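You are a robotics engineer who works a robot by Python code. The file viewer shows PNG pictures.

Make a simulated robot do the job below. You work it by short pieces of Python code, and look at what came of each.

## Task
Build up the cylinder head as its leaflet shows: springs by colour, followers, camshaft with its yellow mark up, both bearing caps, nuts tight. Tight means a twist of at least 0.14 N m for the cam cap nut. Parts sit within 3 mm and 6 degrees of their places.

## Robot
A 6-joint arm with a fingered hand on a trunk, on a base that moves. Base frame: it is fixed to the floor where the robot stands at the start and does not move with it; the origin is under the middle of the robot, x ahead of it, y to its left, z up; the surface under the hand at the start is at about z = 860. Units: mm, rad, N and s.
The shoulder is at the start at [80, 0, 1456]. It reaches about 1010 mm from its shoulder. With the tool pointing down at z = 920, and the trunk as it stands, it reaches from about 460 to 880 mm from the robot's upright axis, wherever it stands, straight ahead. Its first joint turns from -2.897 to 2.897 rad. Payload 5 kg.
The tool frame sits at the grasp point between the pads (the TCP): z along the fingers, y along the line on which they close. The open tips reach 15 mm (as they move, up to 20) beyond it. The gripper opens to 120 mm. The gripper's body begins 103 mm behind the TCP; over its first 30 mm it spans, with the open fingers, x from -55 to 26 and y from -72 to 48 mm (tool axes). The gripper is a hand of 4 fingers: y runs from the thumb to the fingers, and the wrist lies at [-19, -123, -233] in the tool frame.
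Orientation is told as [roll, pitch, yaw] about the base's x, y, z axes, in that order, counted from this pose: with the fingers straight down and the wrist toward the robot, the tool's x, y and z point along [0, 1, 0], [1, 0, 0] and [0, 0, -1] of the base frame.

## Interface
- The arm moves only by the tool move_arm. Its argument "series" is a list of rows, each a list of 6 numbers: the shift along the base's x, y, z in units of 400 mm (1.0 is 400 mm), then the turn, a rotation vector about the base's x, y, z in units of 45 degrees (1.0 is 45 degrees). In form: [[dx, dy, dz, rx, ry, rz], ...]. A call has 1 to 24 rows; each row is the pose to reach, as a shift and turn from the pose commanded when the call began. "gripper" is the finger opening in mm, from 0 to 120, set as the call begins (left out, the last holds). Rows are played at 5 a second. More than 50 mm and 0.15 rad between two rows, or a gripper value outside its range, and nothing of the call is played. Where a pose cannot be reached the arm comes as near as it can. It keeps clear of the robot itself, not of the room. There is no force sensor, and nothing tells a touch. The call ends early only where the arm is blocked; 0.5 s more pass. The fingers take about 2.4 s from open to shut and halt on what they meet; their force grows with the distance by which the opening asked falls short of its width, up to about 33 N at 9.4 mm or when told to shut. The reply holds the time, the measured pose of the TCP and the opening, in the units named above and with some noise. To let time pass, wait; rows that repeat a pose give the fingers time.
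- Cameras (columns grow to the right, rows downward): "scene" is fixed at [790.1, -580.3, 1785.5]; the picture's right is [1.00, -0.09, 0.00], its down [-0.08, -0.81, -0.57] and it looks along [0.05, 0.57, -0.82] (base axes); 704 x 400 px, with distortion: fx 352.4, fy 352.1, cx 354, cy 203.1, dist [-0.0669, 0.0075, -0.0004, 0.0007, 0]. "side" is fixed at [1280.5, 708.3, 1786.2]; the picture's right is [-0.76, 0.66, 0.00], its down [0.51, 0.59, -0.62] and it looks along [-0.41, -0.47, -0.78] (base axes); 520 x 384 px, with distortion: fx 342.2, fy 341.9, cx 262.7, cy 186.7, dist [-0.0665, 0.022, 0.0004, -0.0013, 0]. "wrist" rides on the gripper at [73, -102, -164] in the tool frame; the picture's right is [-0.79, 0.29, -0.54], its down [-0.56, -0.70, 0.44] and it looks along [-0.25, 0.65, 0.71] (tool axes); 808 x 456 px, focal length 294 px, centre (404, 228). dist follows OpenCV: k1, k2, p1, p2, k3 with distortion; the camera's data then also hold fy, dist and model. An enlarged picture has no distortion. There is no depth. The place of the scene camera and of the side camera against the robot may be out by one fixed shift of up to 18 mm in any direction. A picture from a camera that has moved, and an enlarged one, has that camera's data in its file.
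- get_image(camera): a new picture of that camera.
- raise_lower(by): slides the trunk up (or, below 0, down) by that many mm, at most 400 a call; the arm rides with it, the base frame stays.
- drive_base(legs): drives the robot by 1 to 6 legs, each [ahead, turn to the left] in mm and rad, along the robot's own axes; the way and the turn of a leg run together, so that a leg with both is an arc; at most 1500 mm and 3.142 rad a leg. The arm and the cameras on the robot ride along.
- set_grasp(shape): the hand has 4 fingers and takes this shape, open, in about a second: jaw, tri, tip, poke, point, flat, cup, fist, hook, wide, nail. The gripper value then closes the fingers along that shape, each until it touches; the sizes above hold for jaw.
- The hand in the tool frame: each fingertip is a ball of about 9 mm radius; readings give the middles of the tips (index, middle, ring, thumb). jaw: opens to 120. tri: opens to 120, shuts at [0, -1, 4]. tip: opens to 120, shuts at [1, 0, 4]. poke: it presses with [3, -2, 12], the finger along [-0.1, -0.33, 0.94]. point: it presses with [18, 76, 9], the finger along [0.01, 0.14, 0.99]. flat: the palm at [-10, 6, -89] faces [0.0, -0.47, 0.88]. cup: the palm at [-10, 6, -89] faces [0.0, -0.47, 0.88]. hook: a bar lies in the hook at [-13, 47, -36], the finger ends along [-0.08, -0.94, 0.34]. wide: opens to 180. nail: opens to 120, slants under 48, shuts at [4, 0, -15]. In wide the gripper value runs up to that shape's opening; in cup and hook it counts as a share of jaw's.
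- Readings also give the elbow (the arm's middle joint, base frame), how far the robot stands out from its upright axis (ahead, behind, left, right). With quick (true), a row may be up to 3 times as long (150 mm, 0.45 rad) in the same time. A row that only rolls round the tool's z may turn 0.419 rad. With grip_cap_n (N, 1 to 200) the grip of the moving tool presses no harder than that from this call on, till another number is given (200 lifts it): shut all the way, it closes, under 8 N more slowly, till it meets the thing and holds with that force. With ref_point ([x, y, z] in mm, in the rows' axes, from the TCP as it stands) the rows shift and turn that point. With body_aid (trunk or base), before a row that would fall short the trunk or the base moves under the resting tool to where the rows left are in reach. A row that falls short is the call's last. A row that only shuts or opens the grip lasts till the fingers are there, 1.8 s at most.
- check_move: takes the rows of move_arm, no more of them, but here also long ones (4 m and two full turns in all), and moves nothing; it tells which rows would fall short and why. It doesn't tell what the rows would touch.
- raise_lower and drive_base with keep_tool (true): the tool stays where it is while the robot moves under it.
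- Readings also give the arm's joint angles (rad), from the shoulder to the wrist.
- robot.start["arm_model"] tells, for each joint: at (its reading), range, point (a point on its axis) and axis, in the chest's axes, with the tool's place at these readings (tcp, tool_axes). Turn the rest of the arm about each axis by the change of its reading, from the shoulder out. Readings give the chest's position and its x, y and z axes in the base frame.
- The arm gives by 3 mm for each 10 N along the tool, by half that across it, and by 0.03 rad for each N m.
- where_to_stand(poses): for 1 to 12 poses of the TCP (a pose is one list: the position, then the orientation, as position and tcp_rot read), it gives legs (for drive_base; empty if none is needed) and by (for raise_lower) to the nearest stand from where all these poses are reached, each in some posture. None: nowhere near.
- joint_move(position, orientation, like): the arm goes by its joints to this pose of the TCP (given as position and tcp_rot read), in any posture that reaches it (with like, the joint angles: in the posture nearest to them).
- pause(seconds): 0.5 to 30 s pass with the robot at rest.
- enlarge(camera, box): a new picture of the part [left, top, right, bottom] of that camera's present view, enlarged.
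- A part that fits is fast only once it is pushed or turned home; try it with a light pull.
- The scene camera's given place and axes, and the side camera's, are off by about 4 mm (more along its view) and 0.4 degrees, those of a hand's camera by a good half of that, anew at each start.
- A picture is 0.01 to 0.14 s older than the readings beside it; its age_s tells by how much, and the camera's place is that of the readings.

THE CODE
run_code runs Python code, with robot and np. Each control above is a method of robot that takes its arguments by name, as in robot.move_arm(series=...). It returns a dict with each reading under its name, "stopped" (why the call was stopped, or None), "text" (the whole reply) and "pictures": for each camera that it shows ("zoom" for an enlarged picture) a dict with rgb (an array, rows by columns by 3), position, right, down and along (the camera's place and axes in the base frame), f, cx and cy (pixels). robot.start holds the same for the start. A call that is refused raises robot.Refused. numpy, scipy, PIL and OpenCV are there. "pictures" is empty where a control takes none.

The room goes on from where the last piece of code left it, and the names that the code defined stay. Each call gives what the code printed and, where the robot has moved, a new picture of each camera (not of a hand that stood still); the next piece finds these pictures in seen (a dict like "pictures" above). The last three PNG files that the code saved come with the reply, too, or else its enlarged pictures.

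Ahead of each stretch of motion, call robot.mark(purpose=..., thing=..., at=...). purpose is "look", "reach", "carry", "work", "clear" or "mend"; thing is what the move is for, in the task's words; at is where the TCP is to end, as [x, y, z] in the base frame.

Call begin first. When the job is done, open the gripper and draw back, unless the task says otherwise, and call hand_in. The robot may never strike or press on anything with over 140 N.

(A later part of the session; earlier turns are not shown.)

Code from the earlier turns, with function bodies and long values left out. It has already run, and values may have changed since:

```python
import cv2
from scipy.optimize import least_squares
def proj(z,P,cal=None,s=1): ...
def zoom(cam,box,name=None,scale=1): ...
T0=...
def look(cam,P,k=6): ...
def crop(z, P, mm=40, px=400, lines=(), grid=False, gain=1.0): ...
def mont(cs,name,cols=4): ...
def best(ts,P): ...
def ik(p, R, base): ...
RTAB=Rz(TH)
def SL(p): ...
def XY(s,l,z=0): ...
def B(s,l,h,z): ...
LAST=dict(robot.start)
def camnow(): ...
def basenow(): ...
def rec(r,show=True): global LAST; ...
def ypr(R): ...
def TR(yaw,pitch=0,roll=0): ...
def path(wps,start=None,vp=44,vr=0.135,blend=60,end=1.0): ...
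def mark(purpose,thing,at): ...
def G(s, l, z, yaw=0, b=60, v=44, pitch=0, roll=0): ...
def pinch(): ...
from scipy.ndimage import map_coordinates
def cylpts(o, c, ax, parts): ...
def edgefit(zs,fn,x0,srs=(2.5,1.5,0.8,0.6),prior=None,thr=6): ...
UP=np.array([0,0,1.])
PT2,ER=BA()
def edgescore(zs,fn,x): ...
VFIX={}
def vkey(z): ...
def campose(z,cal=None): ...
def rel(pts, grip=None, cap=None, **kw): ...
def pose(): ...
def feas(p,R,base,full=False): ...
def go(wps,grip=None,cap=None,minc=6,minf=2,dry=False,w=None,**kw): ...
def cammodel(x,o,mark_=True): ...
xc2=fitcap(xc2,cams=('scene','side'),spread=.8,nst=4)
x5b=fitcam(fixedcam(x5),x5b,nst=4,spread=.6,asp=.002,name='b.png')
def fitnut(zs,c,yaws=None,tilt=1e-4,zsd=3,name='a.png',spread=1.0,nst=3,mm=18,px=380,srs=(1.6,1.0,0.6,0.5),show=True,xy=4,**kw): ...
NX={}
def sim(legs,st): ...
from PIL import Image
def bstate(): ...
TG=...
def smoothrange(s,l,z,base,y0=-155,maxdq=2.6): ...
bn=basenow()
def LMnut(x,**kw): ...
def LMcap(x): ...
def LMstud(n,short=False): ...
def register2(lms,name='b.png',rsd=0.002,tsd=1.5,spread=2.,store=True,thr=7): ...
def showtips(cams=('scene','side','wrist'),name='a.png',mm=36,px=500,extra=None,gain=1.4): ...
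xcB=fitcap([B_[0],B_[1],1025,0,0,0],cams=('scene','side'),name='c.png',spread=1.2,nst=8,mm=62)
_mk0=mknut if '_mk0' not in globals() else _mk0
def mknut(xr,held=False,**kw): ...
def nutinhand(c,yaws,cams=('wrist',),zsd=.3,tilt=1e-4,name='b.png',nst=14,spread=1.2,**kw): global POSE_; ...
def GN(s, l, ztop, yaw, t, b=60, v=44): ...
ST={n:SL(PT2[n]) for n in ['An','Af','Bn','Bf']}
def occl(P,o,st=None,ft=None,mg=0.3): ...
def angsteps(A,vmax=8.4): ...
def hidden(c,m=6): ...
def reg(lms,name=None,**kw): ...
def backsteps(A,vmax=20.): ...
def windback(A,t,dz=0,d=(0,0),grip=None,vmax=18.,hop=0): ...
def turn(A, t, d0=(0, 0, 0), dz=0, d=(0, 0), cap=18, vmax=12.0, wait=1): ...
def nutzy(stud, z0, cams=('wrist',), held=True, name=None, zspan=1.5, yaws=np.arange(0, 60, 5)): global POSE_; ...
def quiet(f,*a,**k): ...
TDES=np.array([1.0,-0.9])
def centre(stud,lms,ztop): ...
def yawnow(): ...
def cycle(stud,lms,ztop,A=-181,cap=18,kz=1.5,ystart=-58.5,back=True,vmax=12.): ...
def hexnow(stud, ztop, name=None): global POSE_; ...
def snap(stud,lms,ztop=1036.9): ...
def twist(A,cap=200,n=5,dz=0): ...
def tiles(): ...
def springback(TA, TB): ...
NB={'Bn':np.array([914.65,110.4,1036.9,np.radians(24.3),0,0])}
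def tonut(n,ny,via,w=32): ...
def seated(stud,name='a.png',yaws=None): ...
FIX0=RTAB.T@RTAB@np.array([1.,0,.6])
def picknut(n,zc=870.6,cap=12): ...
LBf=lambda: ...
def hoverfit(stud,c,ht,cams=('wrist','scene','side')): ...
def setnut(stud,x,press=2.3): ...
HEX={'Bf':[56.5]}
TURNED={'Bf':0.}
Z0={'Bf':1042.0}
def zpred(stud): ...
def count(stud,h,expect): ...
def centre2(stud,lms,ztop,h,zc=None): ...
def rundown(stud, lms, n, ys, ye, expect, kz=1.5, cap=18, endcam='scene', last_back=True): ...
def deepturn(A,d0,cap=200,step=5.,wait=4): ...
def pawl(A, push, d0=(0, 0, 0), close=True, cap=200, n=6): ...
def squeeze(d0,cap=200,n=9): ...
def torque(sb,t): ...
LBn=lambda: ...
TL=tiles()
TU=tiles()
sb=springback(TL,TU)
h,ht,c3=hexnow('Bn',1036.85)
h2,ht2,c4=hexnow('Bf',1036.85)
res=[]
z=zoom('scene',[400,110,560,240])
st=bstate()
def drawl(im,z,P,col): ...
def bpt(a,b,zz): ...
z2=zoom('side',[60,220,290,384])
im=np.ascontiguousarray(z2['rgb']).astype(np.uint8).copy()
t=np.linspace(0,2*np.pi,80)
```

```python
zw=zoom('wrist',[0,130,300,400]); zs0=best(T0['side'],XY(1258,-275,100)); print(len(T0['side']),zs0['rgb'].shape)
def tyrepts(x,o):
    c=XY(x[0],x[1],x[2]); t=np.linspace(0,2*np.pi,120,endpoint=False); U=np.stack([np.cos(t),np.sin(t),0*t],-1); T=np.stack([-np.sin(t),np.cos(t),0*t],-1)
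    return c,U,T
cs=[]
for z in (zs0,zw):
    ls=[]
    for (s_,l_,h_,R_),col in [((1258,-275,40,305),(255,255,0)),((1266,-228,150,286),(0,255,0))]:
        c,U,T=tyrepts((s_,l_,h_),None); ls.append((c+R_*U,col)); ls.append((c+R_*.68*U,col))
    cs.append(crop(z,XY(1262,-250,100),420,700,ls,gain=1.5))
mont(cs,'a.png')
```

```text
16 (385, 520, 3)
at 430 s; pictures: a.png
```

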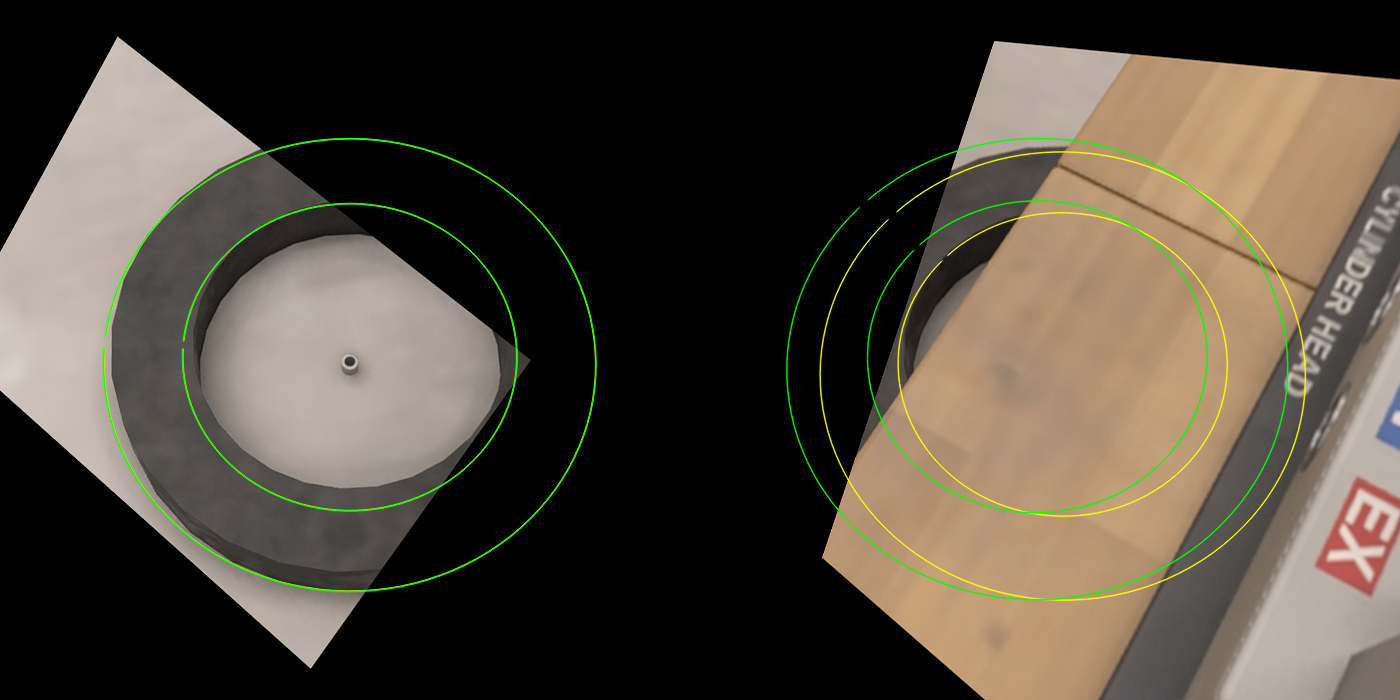

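```python
n='n3'; ny=np.degrees(NX[n][3])%60-120; c=pinch(); print(ny,c,LAST['chest position'])
wps=[G(c[0],c[1],1062,yawnow(),b=14,v=25),G(906,215,1056,-116,b=70),G(NX[n][0],NX[n][1],975.5,ny,v=44)]
mark('reach','cam cap nut',XY(*NX[n][:2],876))
go(wps,grip=32,w=32,minf=-9)
e=pinch()[:2]-NX[n][:2]; assert np.abs(e).max()<5,e
rec(robot.raise_lower(by=-98.)); print(pinch(),LAST['chest position'])
f=register2([LMnut(NX['n3']),LMnut(NX['n4']),LMcap(xcB)],name='a.png',tsd=1.5,rsd=.002); print('nut-pinch',np.round(NX[n][:3]-pinch(),2),ypr(pose()[1]))
REF={'t':LAST['time'],'z':{st_:[look(cam,XY(*ST[st_][:2],1031),6) for cam in ('scene','side')] for st_ in ('Bn','Bf')}}
mont([crop(z,XY(*ST[st_][:2],1031),16,380,gain=1.3) for st_ in ('Bn','Bf') for z in REF['z'][st_]],'b.png')
```

```text
-107.87123337585814 [ 910.16717612  113.12029084 1034.16450554] [1492.6, 641.7, 1516.5]
11 rows clear [185, 199, 200, 196, 190, 183, 174, 166, 158, 152, 150] max dq [0.07 0.06 0.   0.15 0.04 0.05 0.12]
fingers clear [15, 20, 32, 65, 98, 128, 156, 148, 140, 134, 131]
t 432.8 SL [892.3 447.8 977.3] rot [-107.84   -0.2     0.27] w 32.7 read-cam [0.2 1.1 1.4] 
pinch [893.27 449.11 973.31]
t 434.6 SL [892.6 448.2 880.5] rot [-108.02   -0.05    0.2 ] w 32.7 read-cam [ 1.8  0.5 -0. ] 
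[893.50625602 449.5007294  876.53656076] [1493.8, 643.7, 1419.9]
  lm [892. 450. 866.] off [ 1.22 -0.96] sc 15.3 dist 219
view fix SL [ 1.73 -0.19  0.27] deg [-0.   -0.02  0.01] res [0.01]
nut-pinch [-3.45  0.67 -4.9 ] [-108.01484354   -0.04745723    0.2196258 ]
at 435 s; pictures: scene, wrist, side, a.png, b.png
```

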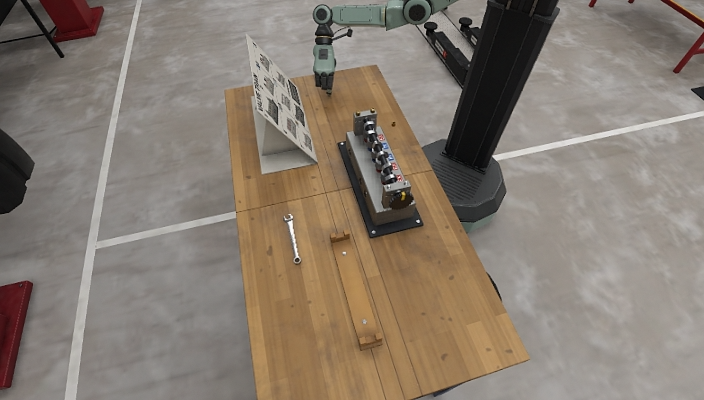

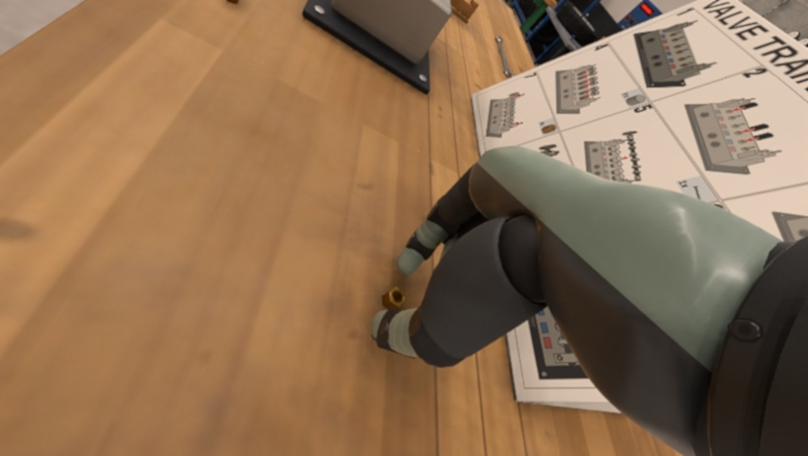

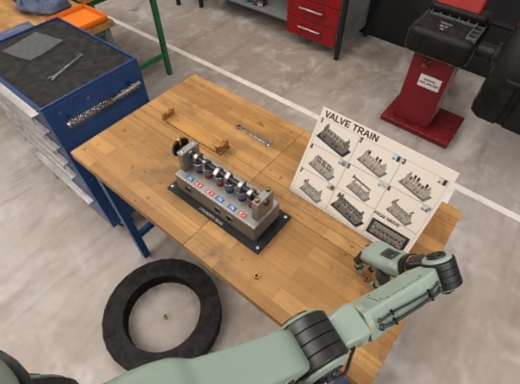

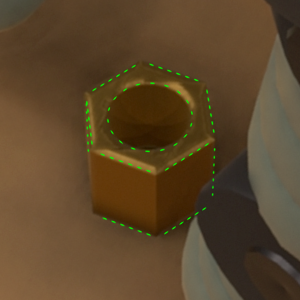

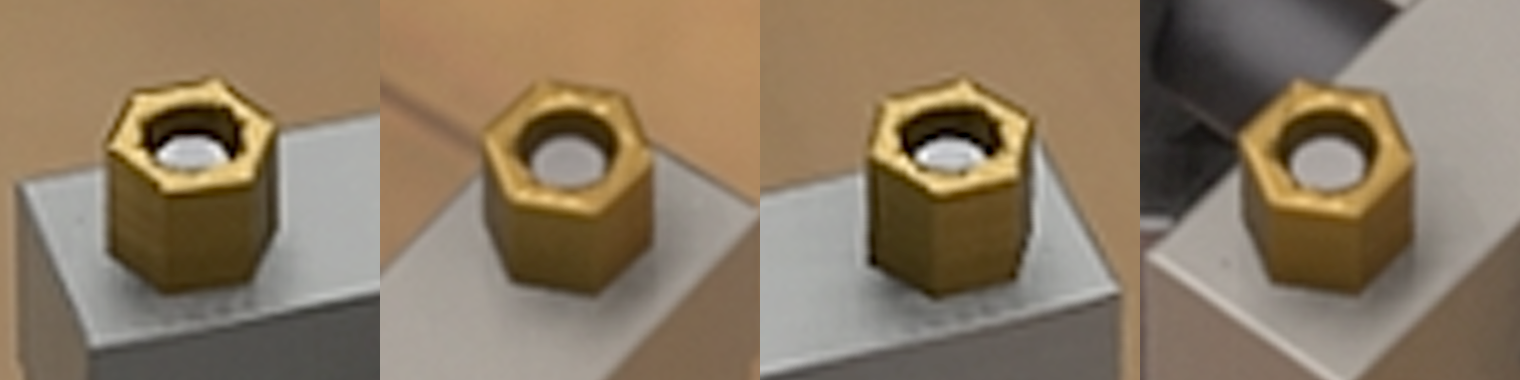

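```python
def avglook(cam,P,n=5):
    zs=[look(cam,P,6) for _ in range(n)]; z={k:v for k,v in zs[0].items() if k!='_g'}; z['rgb']=np.mean([np.asarray(q['rgb'],float) for q in zs],0).round().astype(np.uint8); return z
REF={'t':LAST['time'],'z':{st_:[avglook(cam,XY(*ST[st_][:2],1031)) for cam in ('scene','side')] for st_ in ('Bn','Bf')}}
for st_ in ('Bn','Bf'): fitnut(REF['z'][st_],NB[st_][:3],yaws=[np.degrees(NB[st_][3])],name=None,nst=2,spread=.2,srs=(.7,.5,.4))
r=picknut('n3',zc=870.4)
register2([],name=None)
xn,tn=nutinhand(NX['n3'],12,cams=('wrist',),zsd=.01,name='b.png'); print(pinch(),ypr(pose()[1]))
showtips();
```

```text
[ 914.8  110.5 1036.8] yaw 25.0 tilt [ 0. -0.] res 0.42 [57.5 57.4]
[ 962.56  110.35 1036.79] yaw 30.6 tilt [ 0. -0.] res 0.56 [59.8 59.8]
corr [-3.55  1.96 -6.38]
t 436.2 SL [888.2 448.7 875.1] rot [-107.95   -0.29    0.12] w 9.6 read-cam [0.2 1.6 0.1] 
pinch [889.09 449.92 871.06] [1.6, 13.6, 5.2] [0.3, -11.1, 2.7]
view fix SL [1.  0.  0.6] deg [0. 0. 0.] res []
[892.71 447.75 871.88] yaw 10.6 tilt [0. 0.] res 0.57 [13.8 13.7 13.3 12.3]
nut top in tool [ 3.66 -0.24  3.8 ] hex-tool yaw -1.5
[890.09430667 449.91942025 871.66420642] [-107.94982855   -0.29221822    0.12271377]
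at 436 s; pictures: scene, wrist, side, b.png, a.png
```

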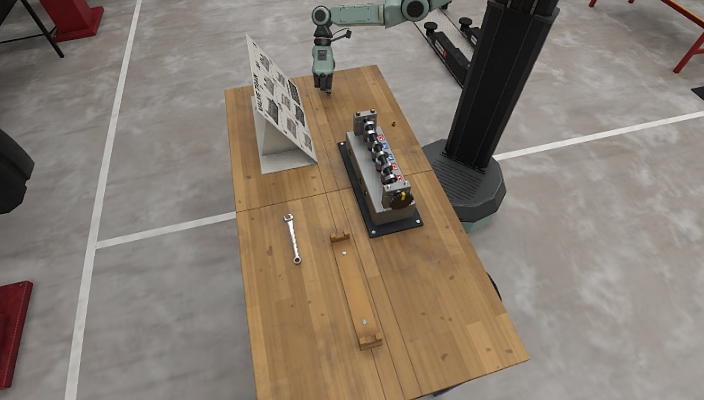

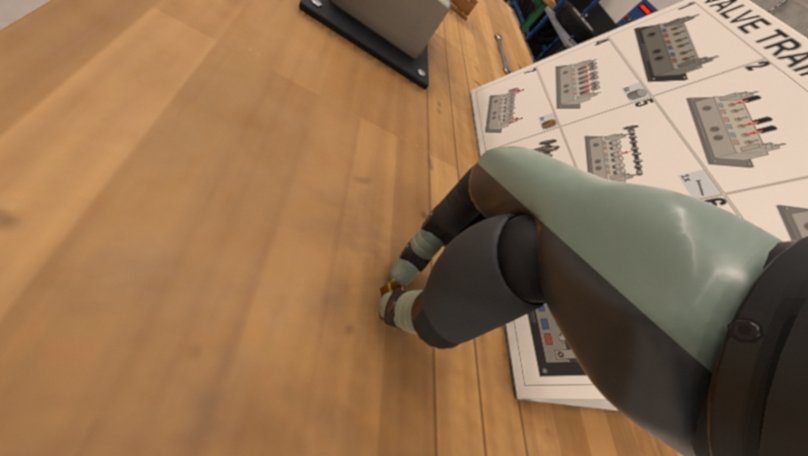

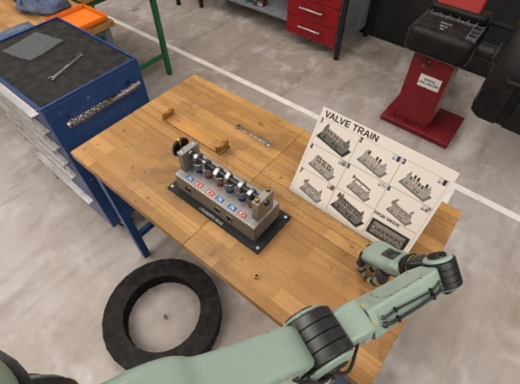

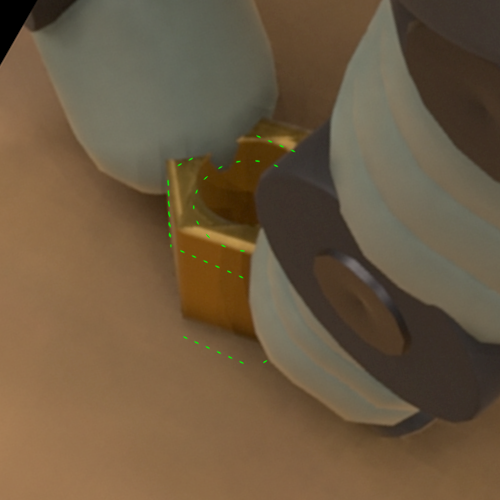

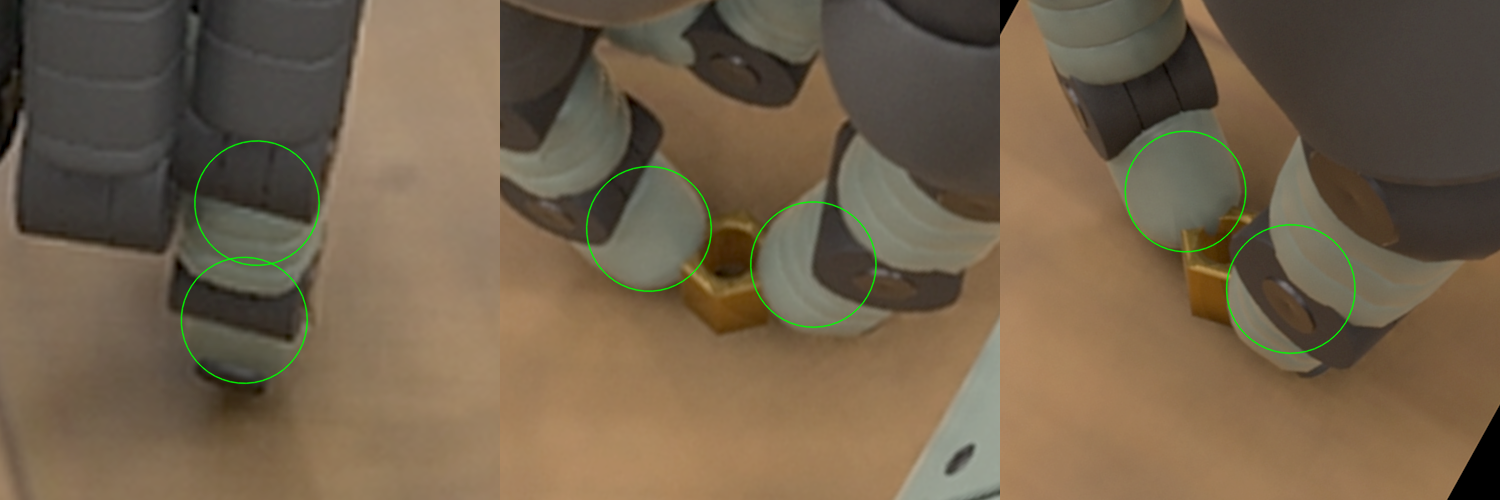

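```python
def heldnut(c,zt=4.0,name='b.png'):
    # where the held nut's top lies in the tool frame: direction from the hand camera, at depth zt along the tool
    ST['_h']=np.array(c[:3],float); global POSE_; POSE_=pose(); p,R=POSE_
    z=look('wrist',XY(*c[:3])-[0,0,5],6); o=campose(z)[0]; y0=ypr(R)[0]; cand=[]
    X=lambda v: np.r_[SL(p+R@np.array([v[1],v[2],zt])),v[0],0,0]
    for y in y0+np.arange(-12,13,6):
        for u in np.arange(-3,5.1,.7):
            m=mknut(X((np.radians(y),u,0)),held=True)
            for w in np.arange(-4,4.1,.7):
                v=(np.radians(y),u,w); cand.append((edgescore([z],m,X(v)),v))
    out=[]
    for sc,v in sorted(cand)[::-1][:25]:
        m=mknut(X(v),held=True); fn=lambda v,o:m(X(v),o); v,e,n_=edgefit([z],fn,v,prior=[.2,1,1],srs=(.8,.5,.4)); out.append((edgescore([z],mknut(X(v),held=True),X(v)),e,tuple(v)))
    sc,e,v=max(out); x=X(v); P,T=_mk0(x)(x,o)
    if name: mont([crop(z,XY(*x[:3])-[0,0,5],16,480,[np.array([p_-t_*.1,p_+t_*.1]) for p_,t_ in zip(P,T)],gain=1.4)],name)
    print('nut',np.round(x[:3],2),'in tool',np.round(v[1:],2),'hex-tool %.1f'%(np.degrees(v[0])-y0),'sc %.1f'%sc); return x,np.array([v[1],v[2],zt])
xn,tn=heldnut(NX['n3'],zt=3.9)
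x_=fitnut([look('side',XY(*xn[:3])-[0,0,6],6)],np.r_[xn[:2],871.9],yaws=[12],zsd=.01,nst=10,spread=1,held=True,name='a.png',px=480); print(x_)
```

```text
nut [890.72 446.61 871.78] in tool [2.12 1.45] hex-tool 7.4 sc 19.3
[891.2  447.07 871.88] yaw 16.9 tilt [0. 0.] res 0.38 [25.4 25.4 25.4 25.2]
[891.20172156 447.07449829 871.87930229   0.29476997   0.00000315   0.00000378]
at 436 s; pictures: b.png, a.png
```

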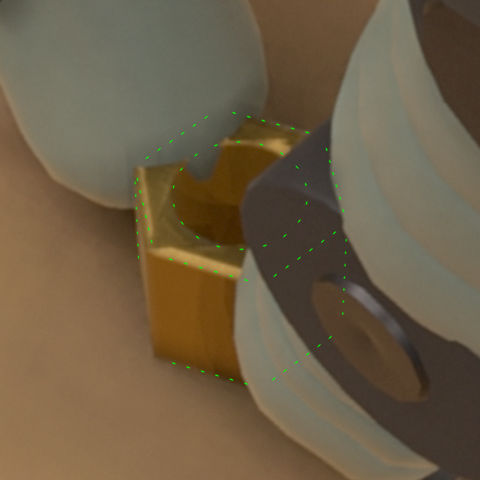

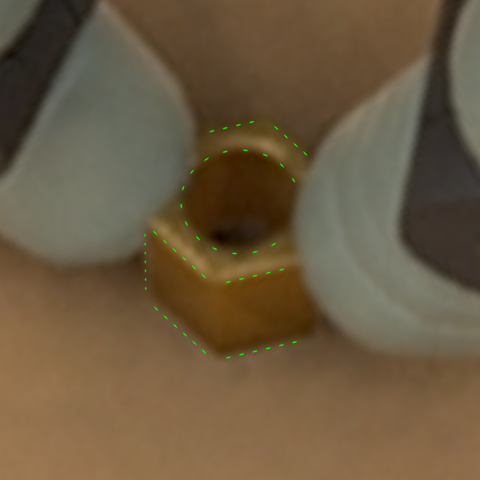

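```python
y0=yawnow()
wps=[GN(xn[0],xn[1],895,y0,tn,b=10,v=10),GN(xn[0]+10,xn[1]-20,975,y0,tn,b=60),GN(965,250,1078,y0,tn)]
mark('carry','cam cap nut',XY(*ST['An'][:2],1055))
go(wps,w=13)
r=rec(robot.drive_base(legs=[[72,0]])); st=bstate(); print(np.round(np.array(st)*[1,1,57.3],1),r['stopped'],'tyre',round(np.hypot(st[0]-1258,st[1]+275)),LAST['gripper_width'])
bn=basenow()
for n_ in ('An','Af'):
    for y in (-40,-50,-60,-70,-150,-220,-230,-240,-250):
        q=ik(*G(*TG[n_][:2],1038,y)[:2],bn); print(n_,y,None if q is None else np.round(q[[0,1,3,4,5,6]],2))
```

```text
11 rows clear [103, 108, 114, 130, 154, 177, 198, 209, None, None, None] max dq [0.05 0.04 0.   0.18 0.02 0.1  0.11]
fingers clear [85, 89, 96, 112, 136, 159, 180, 165, 140, 125, 119]
Traceback (most recent call last):
  File "code168", line 4, in <module>
    go(wps,w=13)
    ~~^^^^^^^^^^
  File "code52", line 17, in go
    if any(x is None or x<minc for x in c) or min(f)<minf: raise RuntimeError('clearance')
                                                           ^^^^^^^^^^^^^^^^^^^^^^^^^^^^^^^
RuntimeError: clearance
at 436 s; pictures: none, as the robot has not moved
```

```python
wps=[GN(xn[0],xn[1],895,y0,tn,b=10,v=10),GN(xn[0]-2,xn[1]-25,960,y0,tn,b=60),GN(885,200,1058,y0-6,tn,b=90),GN(915,20,1066,y0,tn,b=80),GN(966,-110,1066,-92,tn)]
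go(wps,w=13,dry=True)
_,ps=path(wps); print([np.round(SL(p)).tolist() for p,R in ps])
go(wps,w=13,minf=12)
r=rec(robot.drive_base(legs=[[72,0]])); st=bstate(); print(np.round(np.array(st)*[1,1,57.3],1),r['stopped'],'tyre',round(np.hypot(st[0]-1258,st[1]+275)),LAST['gripper_width'])
bn=basenow()
for n_ in ('An','Af'):
    for y in (-40,-50,-60,-70,-150,-220,-230,-240,-250):
        q=ik(*G(*TG[n_][:2],1038,y)[:2],bn); print(n_,y,None if q is None else np.round(q[[0,1,3,4,5,6]],2))
```

```text
19 rows clear [103, 108, 113, 125, 139, 148, 156, 163, 170, 177, 185, 171, 158, 150, 148, 150, 155, 160, 162] max dq [0.07 0.03 0.   0.14 0.02 0.07 0.12]
fingers clear [85, 89, 95, 106, 120, 130, 137, 139, 109, 82, 50, 24, 18, 38, 74, 110, 96, 70, 60]
[[889.0, 449.0, 884.0], [889.0, 448.0, 894.0], [889.0, 446.0, 905.0], [888.0, 436.0, 931.0], [887.0, 411.0, 964.0], [886.0, 375.0, 985.0], [886.0, 336.0, 1003.0], [885.0, 297.0, 1020.0], [885.0, 258.0, 1036.0], [886.0, 218.0, 1049.0], [890.0, 177.0, 1059.0], [895.0, 136.0, 1064.0], [902.0, 94.0, 1067.0], [910.0, 53.0, 1068.0], [920.0, 12.0, 1069.0], [933.0, -29.0, 1070.0], [948.0, -68.0, 1070.0], [959.0, -97.0, 1070.0], [964.0, -108.0, 1070.0]]
19 rows clear [103, 108, 113, 125, 139, 148, 156, 163, 170, 177, 185, 171, 158, 150, 148, 150, 155, 160, 162] max dq [0.07 0.03 0.   0.14 0.02 0.07 0.12]
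fingers clear [85, 89, 95, 106, 120, 130, 137, 139, 109, 82, 50, 24, 18, 38, 74, 110, 96, 70, 60]
t 440.6 SL [ 965.4 -107.6 1067. ] rot [-91.98   0.22   0.02] w 10.5 read-cam [-0.2  2.8  1. ] 
pinch [ 965.98 -106.13 1062.99]
t 442.3 SL [ 911.6 -154.1 1069.1] rot [-92.07   0.05   0.09] w 10.2 read-cam [-1.1  0.6  0.9] 
[1527.9  322.3 -138.7] None tyre 655 10.2
An -40 None
An -50 None
An -60 [ 0.21  1.15  0.5   0.65 -1.63 -1.53]
An -70 [ 0.21  1.02  0.76  0.64 -1.65 -1.31]
An -150 [ 0.04  0.68  1.45 -0.1  -1.49  0.14]
An -220 [-0.13  0.94  0.94 -0.67 -1.8   1.37]
An -230 [-0.13  1.02  0.76 -0.66 -1.84  1.57]
An -240 [-0.13  1.15  0.5  -0.63 -1.83  1.79]
An -250 None
Af -40 [ 0.15  1.15  0.51  0.63 -1.82 -1.77]
Af -50 [ 0.17  1.03  0.76  0.66 -1.82 -1.55]
Af -60 [ 0.17  0.94  0.93  0.67 -1.79 -1.36]
Af -70 [ 0.17  0.87  1.08  0.64 -1.75 -1.19]
Af -150 [-0.02  0.6   1.6  -0.13 -1.57  0.17]
Af -220 [-0.19  0.84  1.14 -0.69 -1.92  1.34]
Af -230 [-0.19  0.9   1.01 -0.69 -1.97  1.53]
Af -240 [-0.18  0.98  0.85 -0.66 -2.01  1.72]
Af -250 [-0.17  1.08  0.64 -0.61 -2.02  1.93]
at 442 s; pictures: scene, wrist, side
```

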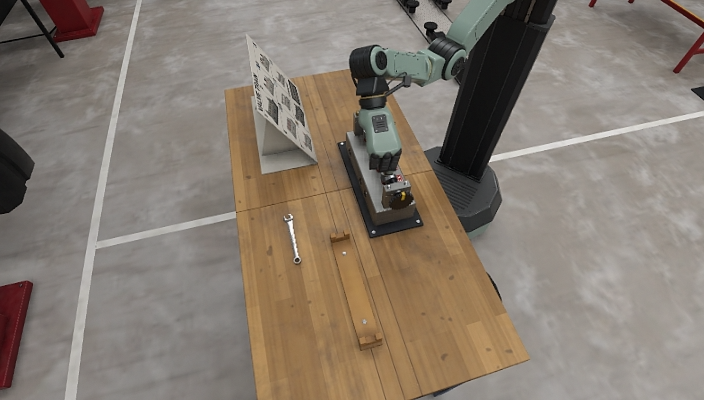

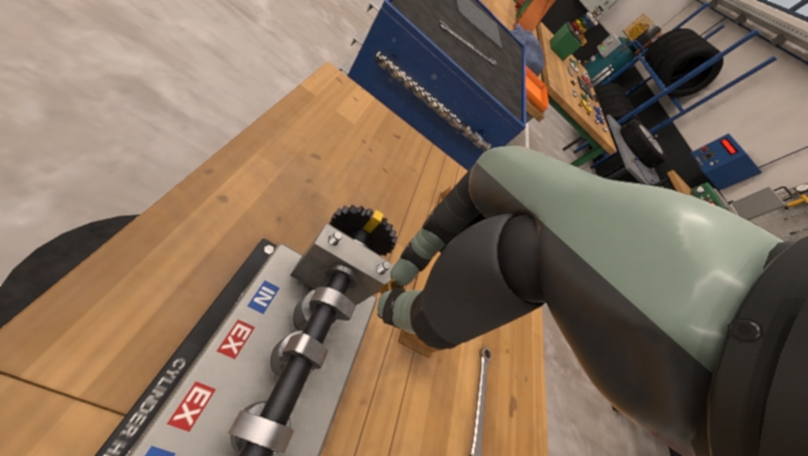

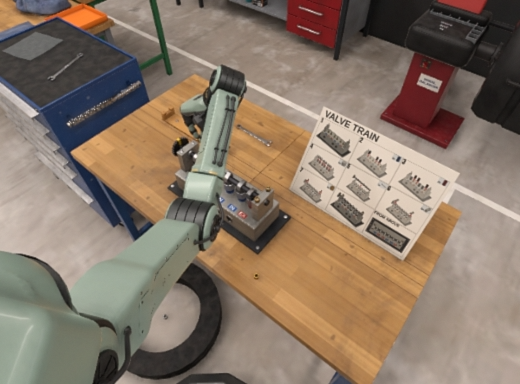

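```python
f=register2([LMcap(xc2),LMstud('An',True),LMstud('Af',True)],name='b.png',tsd=1.5,rsd=.002)
p,R=pose(); xn,tn=heldnut(SL(p+R@tn),zt=3.9,name=None); sA=ST['An']
wps=[GN(sA[0],sA[1]+4,1061,-66,tn,b=10,v=22),GN(*sA[:2],1051.5,-61,tn,v=10)]
go(wps,w=13)
LAn=lambda:[LMcap(xc2),LMstud('Af',True)]
f=reg(LAn(),name='c.png'); p,R=pose(); c=SL(p+R@tn); print('expected',c,ypr(R),LAST['joint angles'])
xn2,tn2=hoverfit('An',c,6,cams=('wrist','scene'))
```

```text
lm [ 939. -189. 1015.] off [0.22 0.87] sc 22.1 dist 262
  lm [ 915. -190. 1031.] off [0.06 1.24] sc 23.2 dist 255
  lm [ 963. -190. 1031.] off [-0.14  1.55] sc 27.3 dist 245
view fix SL [-0.07 -0.55  1.33] deg [-0.01 -0.01 -0.04] res [0.36 0.08 0.35]
nut [ 913.83 -156.43 1066.53] in tool [2.41 1.69] hex-tool -1.8 sc 23.4
7 rows clear [135, 137, 144, 153, 163, 172, 177] max dq [0.01 0.06 0.   0.14 0.03 0.03 0.13]
fingers clear [24, 21, 19, 17, 16, 12, 10]
t 444.1 SL [ 909.9 -188.5 1052.7] rot [-60.87  -0.08   0.28] w 10.3 read-cam [-0.3  0.4  1. ] 
pinch [ 909.6  -186.97 1048.69]
  lm [ 939. -189. 1015.] off [1.03 1.19] sc 21.8 dist 239
  lm [ 963. -190. 1031.] off [0.58 1.81] sc 28.5 dist 229
view fix SL [ 1.   -0.87  1.17] deg [ 0.02 -0.05 -0.06] res [0.25 0.26]
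expected [ 913.83365231 -189.63999942 1049.93813901] [-60.92713992  -0.08905474   0.32719294] [0.215, 1.152, 0.0, 0.525, 0.651, -1.66, -1.504]
[ 913.47 -191.7  1044.48] yaw 59.5 tilt [ 0. -0.] res 0.57 [41.4 34.7 34.3 33.6]
nut top in tool [1.06 3.3  9.35] hex-tool yaw 0.4
to stud [ 1.2   1.97 -9.83]
at 444 s; pictures: scene, wrist, side, b.png, c.png, a.png
```

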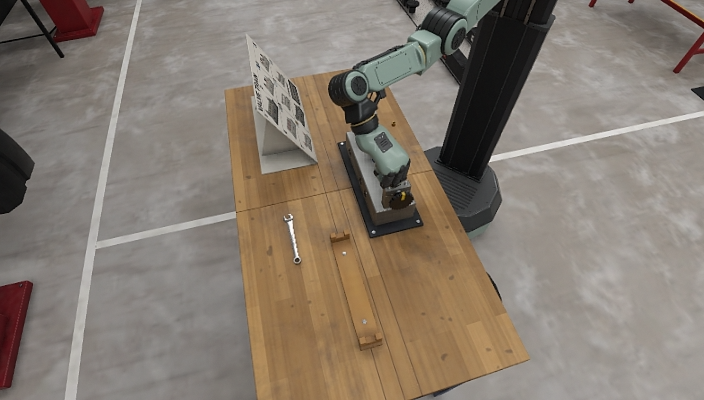

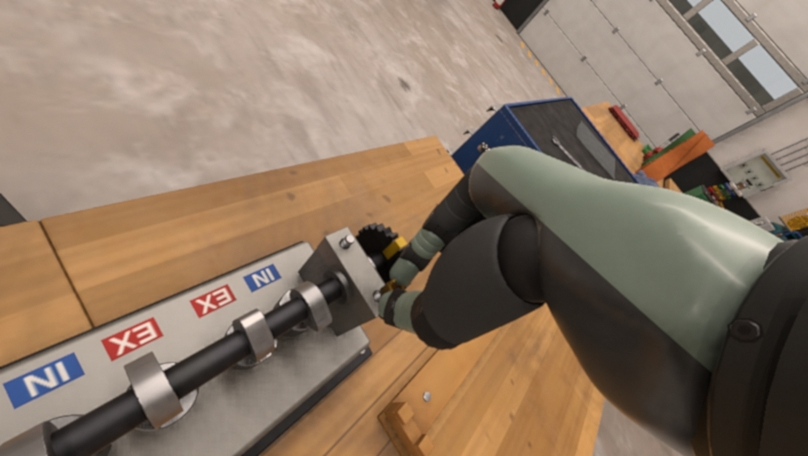

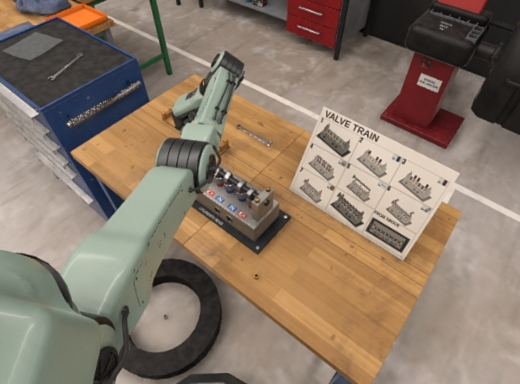

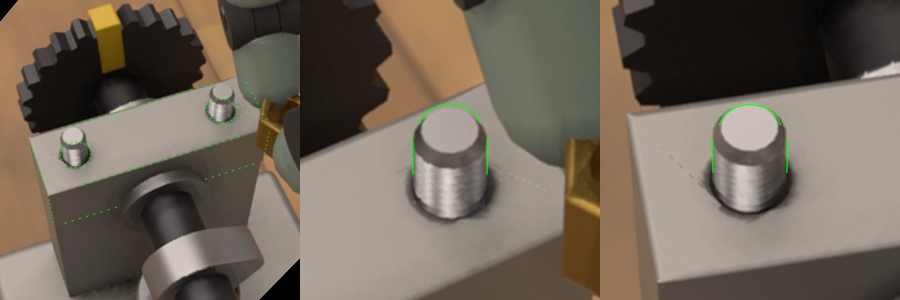

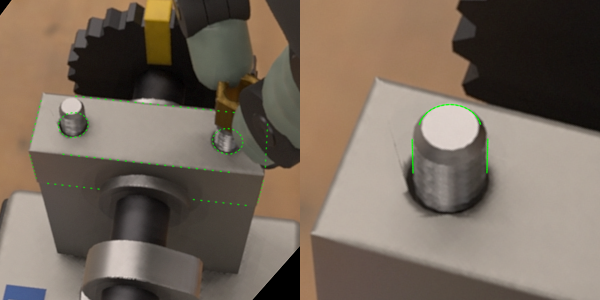

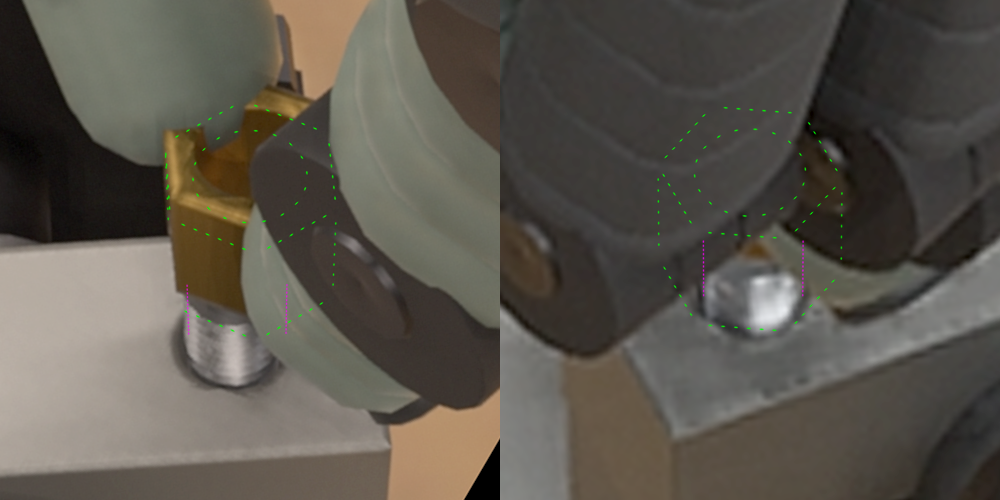

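```python
def LMbase(n):
    c=PT2[n]; return (c-[0,0,7],lambda o:cylpts(o,c,UP,[('s',4,-4,-8.5),('c',4,-9.8,'near')]),16)
def posefit(models,name='b.png',tsd=1.2,rsd=.002):
    # six-axis fit of the hand camera's place on edge models; each model: (centre, fn(o), half size)
    base=camnow(); key=vkey(base); VFIX.pop(key,None) if False else None; f0=VFIX.get(key,np.r_[RTAB@FIX0,0,0,0]).copy(); VFIX[key]=np.zeros(6); o0,_=campose(base)
    zs=[look('wrist',c,min(6,max(2,456/(294*mm*2.6/np.linalg.norm(c-o0))))) for c,fn,mm in models]; global POSE_; POSE_=pose()
    PT=[]
    for (c,fn,mm) in models:
        P,T=fn(o0); v=~occl(P,o0,mg=1.5); PT.append((P[v],T[v]))
    f=f0
    for sr in (.9,.6,.45):
        data=[]
        for z,(P,T) in zip(zs,PT):
            VFIX[key]=f; g=cv2.GaussianBlur(np.asarray(z['rgb']).astype(np.float32),(0,0),.8); uv=proj(z,P); t=proj(z,P+T*.1)-uv; t/=np.linalg.norm(t,axis=1,keepdims=True); n=np.stack([-t[:,1],t[:,0]],1)
            ppm=z['f']/np.linalg.norm(P.mean(0)-o0); k=np.linspace(-1,1,41)*max(sr*ppm,1.5)
            sm=lambda kk: np.stack([map_coordinates(g[...,c_],[(uv[:,None,:]+kk[None,:,None]*n[:,None,:]-.5)[...,1],(uv[:,None,:]+kk[None,:,None]*n[:,None,:]-.5)[...,0]],order=1,mode='nearest') for c_ in range(3)],-1)
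            gr=np.linalg.norm(sm(k+.7)-sm(k-.7),axis=-1); i=(gr*np.exp(-.5*(k/k[-1])**2)).argmax(1); ok=(i>0)&(i<40)&(gr[np.arange(len(i)),i]>5)
            data.append((z,P[ok],(uv+k[i][:,None]*n)[ok],n[ok],ppm))
        def res(x):
            VFIX[key]=x; return np.concatenate([((proj(z,P)-e)*n).sum(1)/ppm/.35 for z,P,e,n,ppm in data]+[(x[:3]-RTAB@FIX0)/tsd,x[3:]/rsd])
        f=least_squares(res,f,loss='soft_l1',x_scale=[1,1,1,.001,.001,.001]).x
    VFIX[key]=f; print('view fix',np.round(SL(f[:3]),2),np.round(np.degrees(SL(f[3:])),2),'n',[len(d[1]) for d in data])
    if name: mont([crop(z,m[0],m[2],400,[np.array([p_-t*.2,p_+t*.2]) for p_,t in zip(P,T)],gain=1.3) for z,m,(P,T) in zip(zs,models,PT)],name)
posefit([LMcap(xc2),LMstud('Af',True),LMbase('An')])
p,R=pose(); xn2,tn2=heldnut(SL(p+R@tn),zt=3.9,name='a.png'); print('to stud',np.round(ST['An']-xn2[:3],2))
```

```text
view fix [ 0.77 -0.42  1.44] [-0.   -0.07 -0.06] n [96, 46, 25]
nut [ 913.3  -189.52 1050.24] in tool [1.95 1.75] hex-tool 1.0 sc 21.7
to stud [  1.37  -0.2  -15.58]
at 444 s; pictures: b.png, a.png
```

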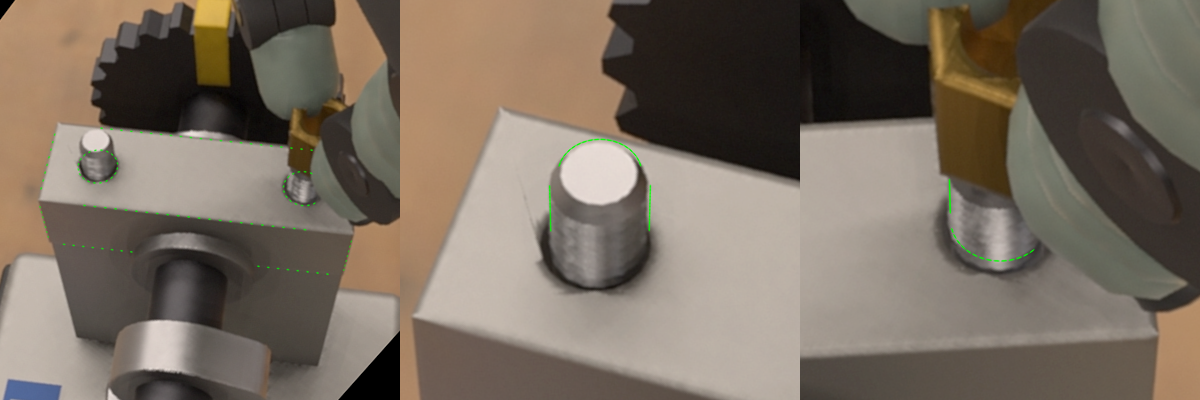

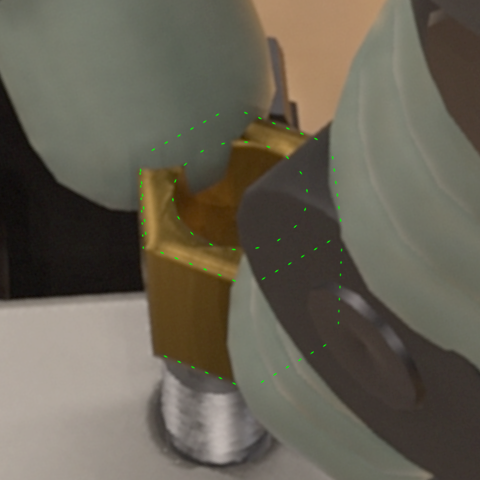

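```python
xs=xn2.copy(); xs[0]+=.25
r=setnut('An',xs,press=2.3)
quiet(reg,LAn()); posefit([LMcap(xc2),LMstud('Af',True)],name=None)
p,R=pose(); xn3,tn3=heldnut(SL(p+R@tn2),zt=3.9,name='b.png'); print('to stud',np.round(ST['An']-xn3[:3],2),pinch())
z_,hx,ht,c1=nutzy('An',1042.1,cams=('wrist',)); P=XY(*ST['An'][:2],1034); mont(c1+[crop(look('scene',P,6),P,26,380,gain=1.4),crop(look('wrist',P,3),P,50,380,gain=1.6)],'a.png')
```

```text
corr [ 1.22 -0.2 ] 10.4
t 445.4 SL [ 910.7 -189.2 1044.5] rot [-60.9   -0.17   0.26] w 10.2 read-cam [0.1 1.8 1.2] 
pinch [ 910.44 -187.67 1040.48] [1.6, 13.6, 5.2] [1.0, -11.8, 2.1]
view fix [ 1.08 -0.58  0.95] [ 0.03 -0.12 -0.08] n [85, 46]
nut [ 914.74 -189.72 1041.46] in tool [2.4  1.34] hex-tool 0.7 sc 21.2
to stud [-0.07 -0.   -6.81] [ 911.70046522 -188.16568774 1041.34164856]
  nut An top 1041.49 hex 0.7 hex-tool 1.7 side -0.07 res 0.51 sc 21
at 445 s; pictures: scene, wrist, side, b.png, a.png
```

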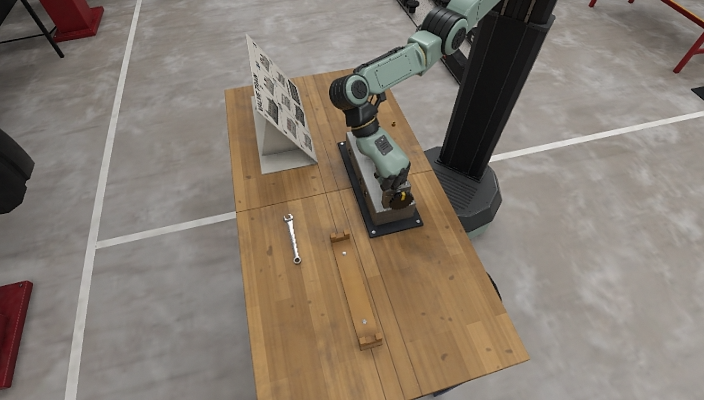

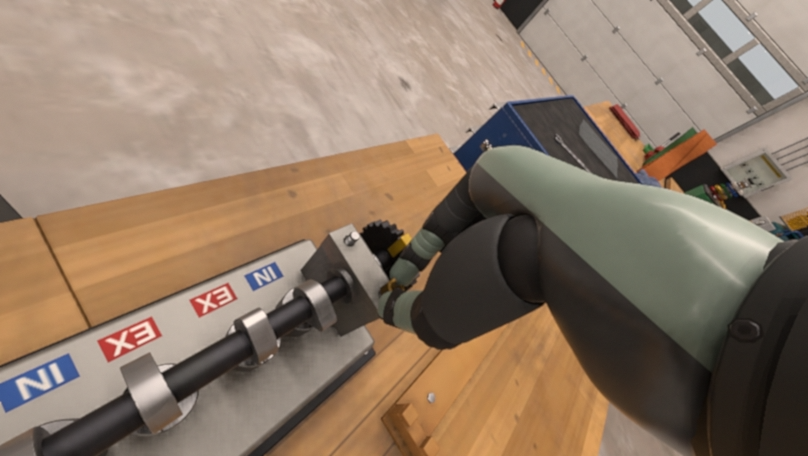

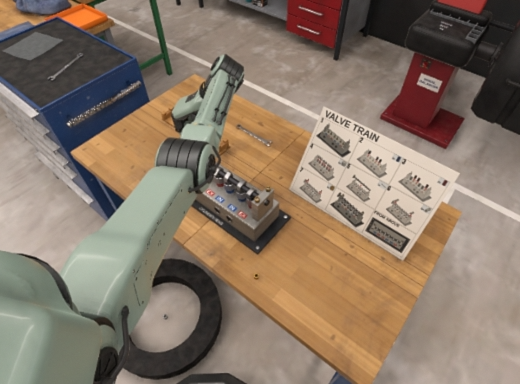

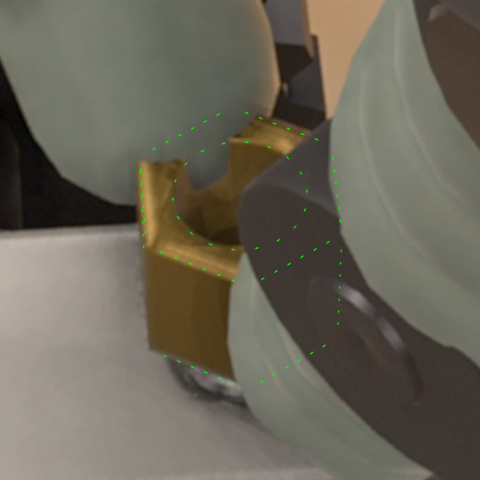

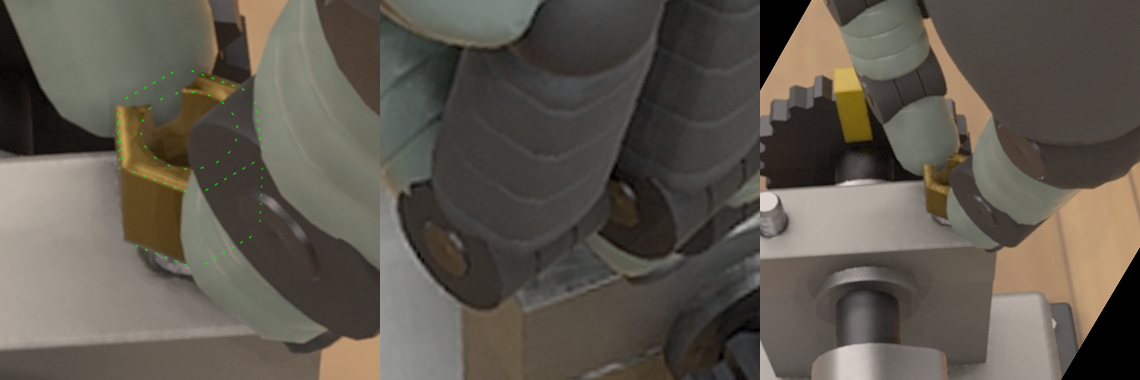

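```python
mark('work','cam cap nut',pose()[0])
HEX['An']=[0.]; TURNED['An']=0.; Z0['An']=1042.0
def firststroke(t,ye,cap=14.):
    A=ye-yawnow(); p,R=pose(); ref=R@np.array([t[0],t[1],0.]); a=backsteps(A,11.)
    kw=dict(series=[[0,0,0,0,0,float(x/45)] for x in a],ref_point=[float(x) for x in ref]); ck=robot.check_move(**kw)
    assert 'every row is in reach' in ck['text'],ck['text']
    return rec(robot.move_arm(grip_cap_n=cap,**kw))
r=firststroke(tn3,-241)
print(LAST['joint angles'],LAST['chest position'])
h,ht,c1=hexnow('An',1041.4); P=XY(*ST['An'][:2],1034)
z_,hx,ht2,c2=nutzy('An',1041.4,cams=('scene',))
P2=XY(925,-205,1040)
mont([c1]+c2+[crop(look('scene',P2,6),P2,45,380,gain=1.6),crop(look('side',P2,6),P2,45,380,gain=1.6)],'a.png')
```

```text
t 449.4 SL [ 916.2 -188.5 1044.2] rot [118.98  -0.15  -0.08] w 8.1 read-cam [ 0.8 -0.2  1.1] 
[-0.138, 1.152, 0.0, 0.496, -0.63, -1.845, 1.813] [1449.3, 585.5, 1418.7]
  hex 3.7 hex-tool 4.7 tool -241.0 top in tool [ 1.7 -0.1  2.5] sc 17.3 [4, 3, 2, 3, 3] | w 8.1 [1.6, 13.6, 5.2] [-0.3, -12.2, 2.1]
  nut An top 1041.52 hex 7.4 hex-tool 8.4 side 0.07 res 0.61 sc 26
at 449 s; pictures: scene, wrist, side, a.png
```

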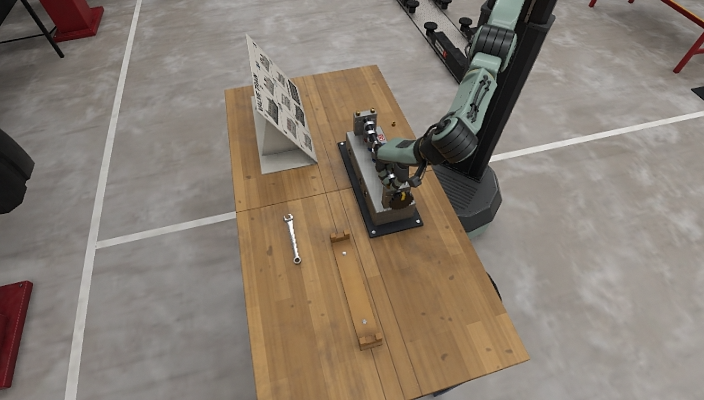

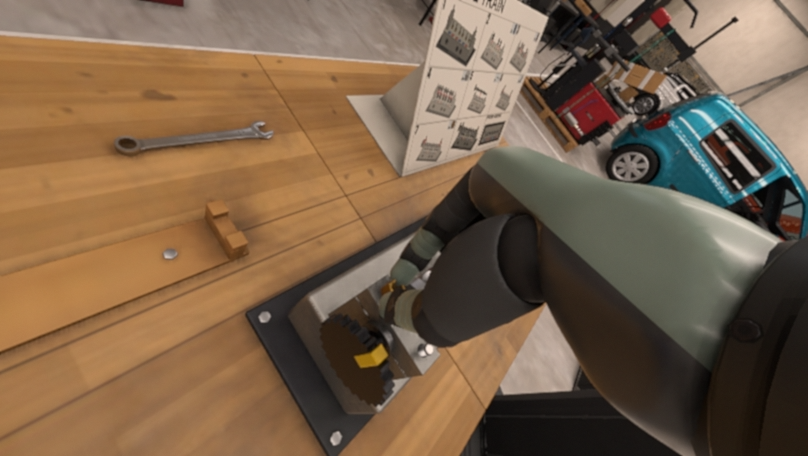

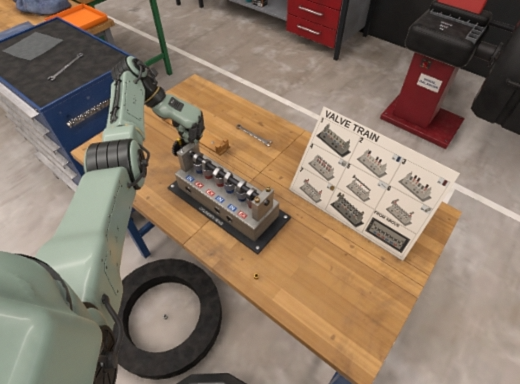

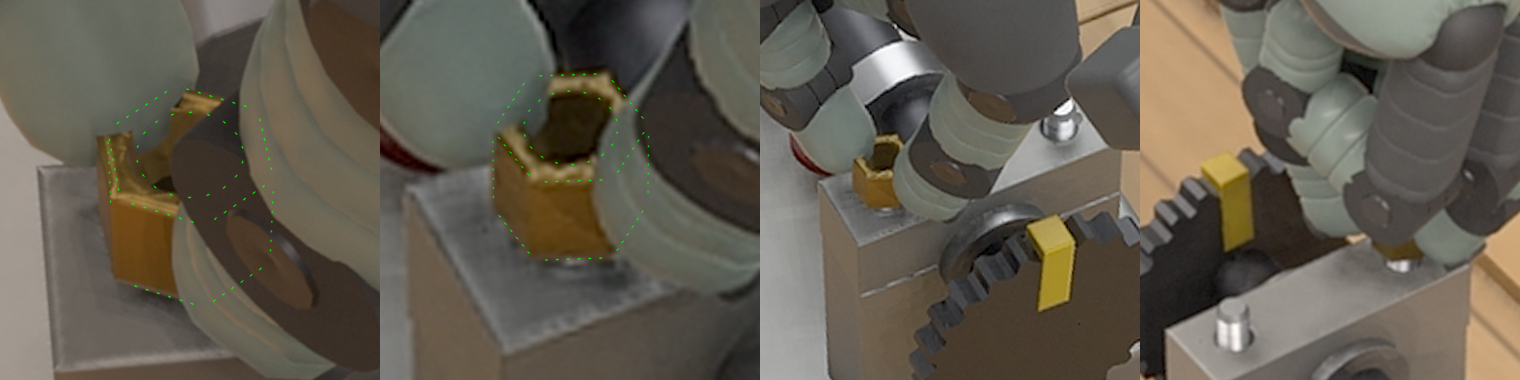

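```python
def rundown(stud,lms,n,ys,ye,expect,kz=1.0,cap=18,endcam='scene',last_back=True,w=21):
    cs=[]
    for k in range(n):
        h,ht,c0=hexnow(stud,zpred(stud)-expect/360*1.25); d=count(stud,h,expect)
        if abs(d-expect)>20 or abs(ht)>20: print('look!'); cs.append(c0); mont(cs,'a.png',4); return None
        d0=centre2(stud,lms,zpred(stud),h); A=ye-yawnow(); expect=round(-A/60)*60
        mark('work','cam cap nut',XY(*ST[stud][:2],zpred(stud)+1))
        r=turn(A,TDES,d0=d0,dz=kz,cap=cap,wait=3); assert not r['stopped']
        print('  grip',r['gripper_width'],r['fingertips'][0],r['fingertips'][3])
        z_,hx,ht2,c1=nutzy(stud,zpred(stud)-expect/360*1.25,cams=(endcam,),zspan=.75); cs+=[c0]+c1
        if abs(r['fingertips'][3][0])>3.5 or r['fingertips'][0][1]-r['fingertips'][3][1]<22: print('fingers flexed or slipped'); break
        if k<n-1 or last_back:
            r=windback(ys-yawnow(),TDES,dz=-kz,grip=w,vmax=15.); assert not r['stopped']
    mont(cs,'a.png',4); return expect
t_=np.array([2.0,0.3]); e=SL(TR(-60)@np.r_[t_-TDES,0])
r=windback(-60-yawnow(),t_,dz=-1.5,d=e[:2],grip=21,vmax=15.)
ex=rundown('An',LAn(),1,-60,-241,180)
P=XY(939,-226,1025); mont([crop(look(cam,P,6 if cam!='wrist' else 3),P,42,500,[np.array([p_-t*.3,p_+t*.3]) for p_,t in zip(*cammodel(x5b,campose(look(cam,P,6))[0]))],gain=1.5) for cam in ('scene','side','wrist')],'b.png')
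```

```text
t 453.8 SL [ 914.1 -192.4 1040.9] rot [-59.87   0.04  -0.24] w 22.9 read-cam [ 0.6  1.  -0.2] 
  hex 5.1 hex-tool 5.0 tool -59.9 top in tool [ 1.4 -2.5 -0.4] sc 19.7 [5, 5, 6, 5, 5] | w 22.9 [0.8, 20.0, 5.2] [1.0, -21.0, 2.6]
  turned 175, in all 175, top should be 1041.39
  at [ 915.34 -191.12 1037.63] yaw -59.9 fix [0.9 0.  0.7] -> d0 [-0.57  1.39  0.76]
t 458.3 SL [ 914.2 -188.4 1042.2] rot [119.06   0.02   0.44] w 8.4 read-cam [ 0.3  1.6 -1.1] 
  grip 8.4 [2.8, 11.5, 5.0] [0.3, -13.8, 2.4]
  nut An top 1041.00 hex 10.7 hex-tool 11.6 side -0.15 res 0.73 sc 24
t 462.8 SL [ 913.3 -191.7 1040.9] rot [-59.79  -0.1   -0.14] w 21.8 read-cam [1.3 1.6 1.8]
at 463 s; pictures: scene, wrist, side, a.png, b.png
```

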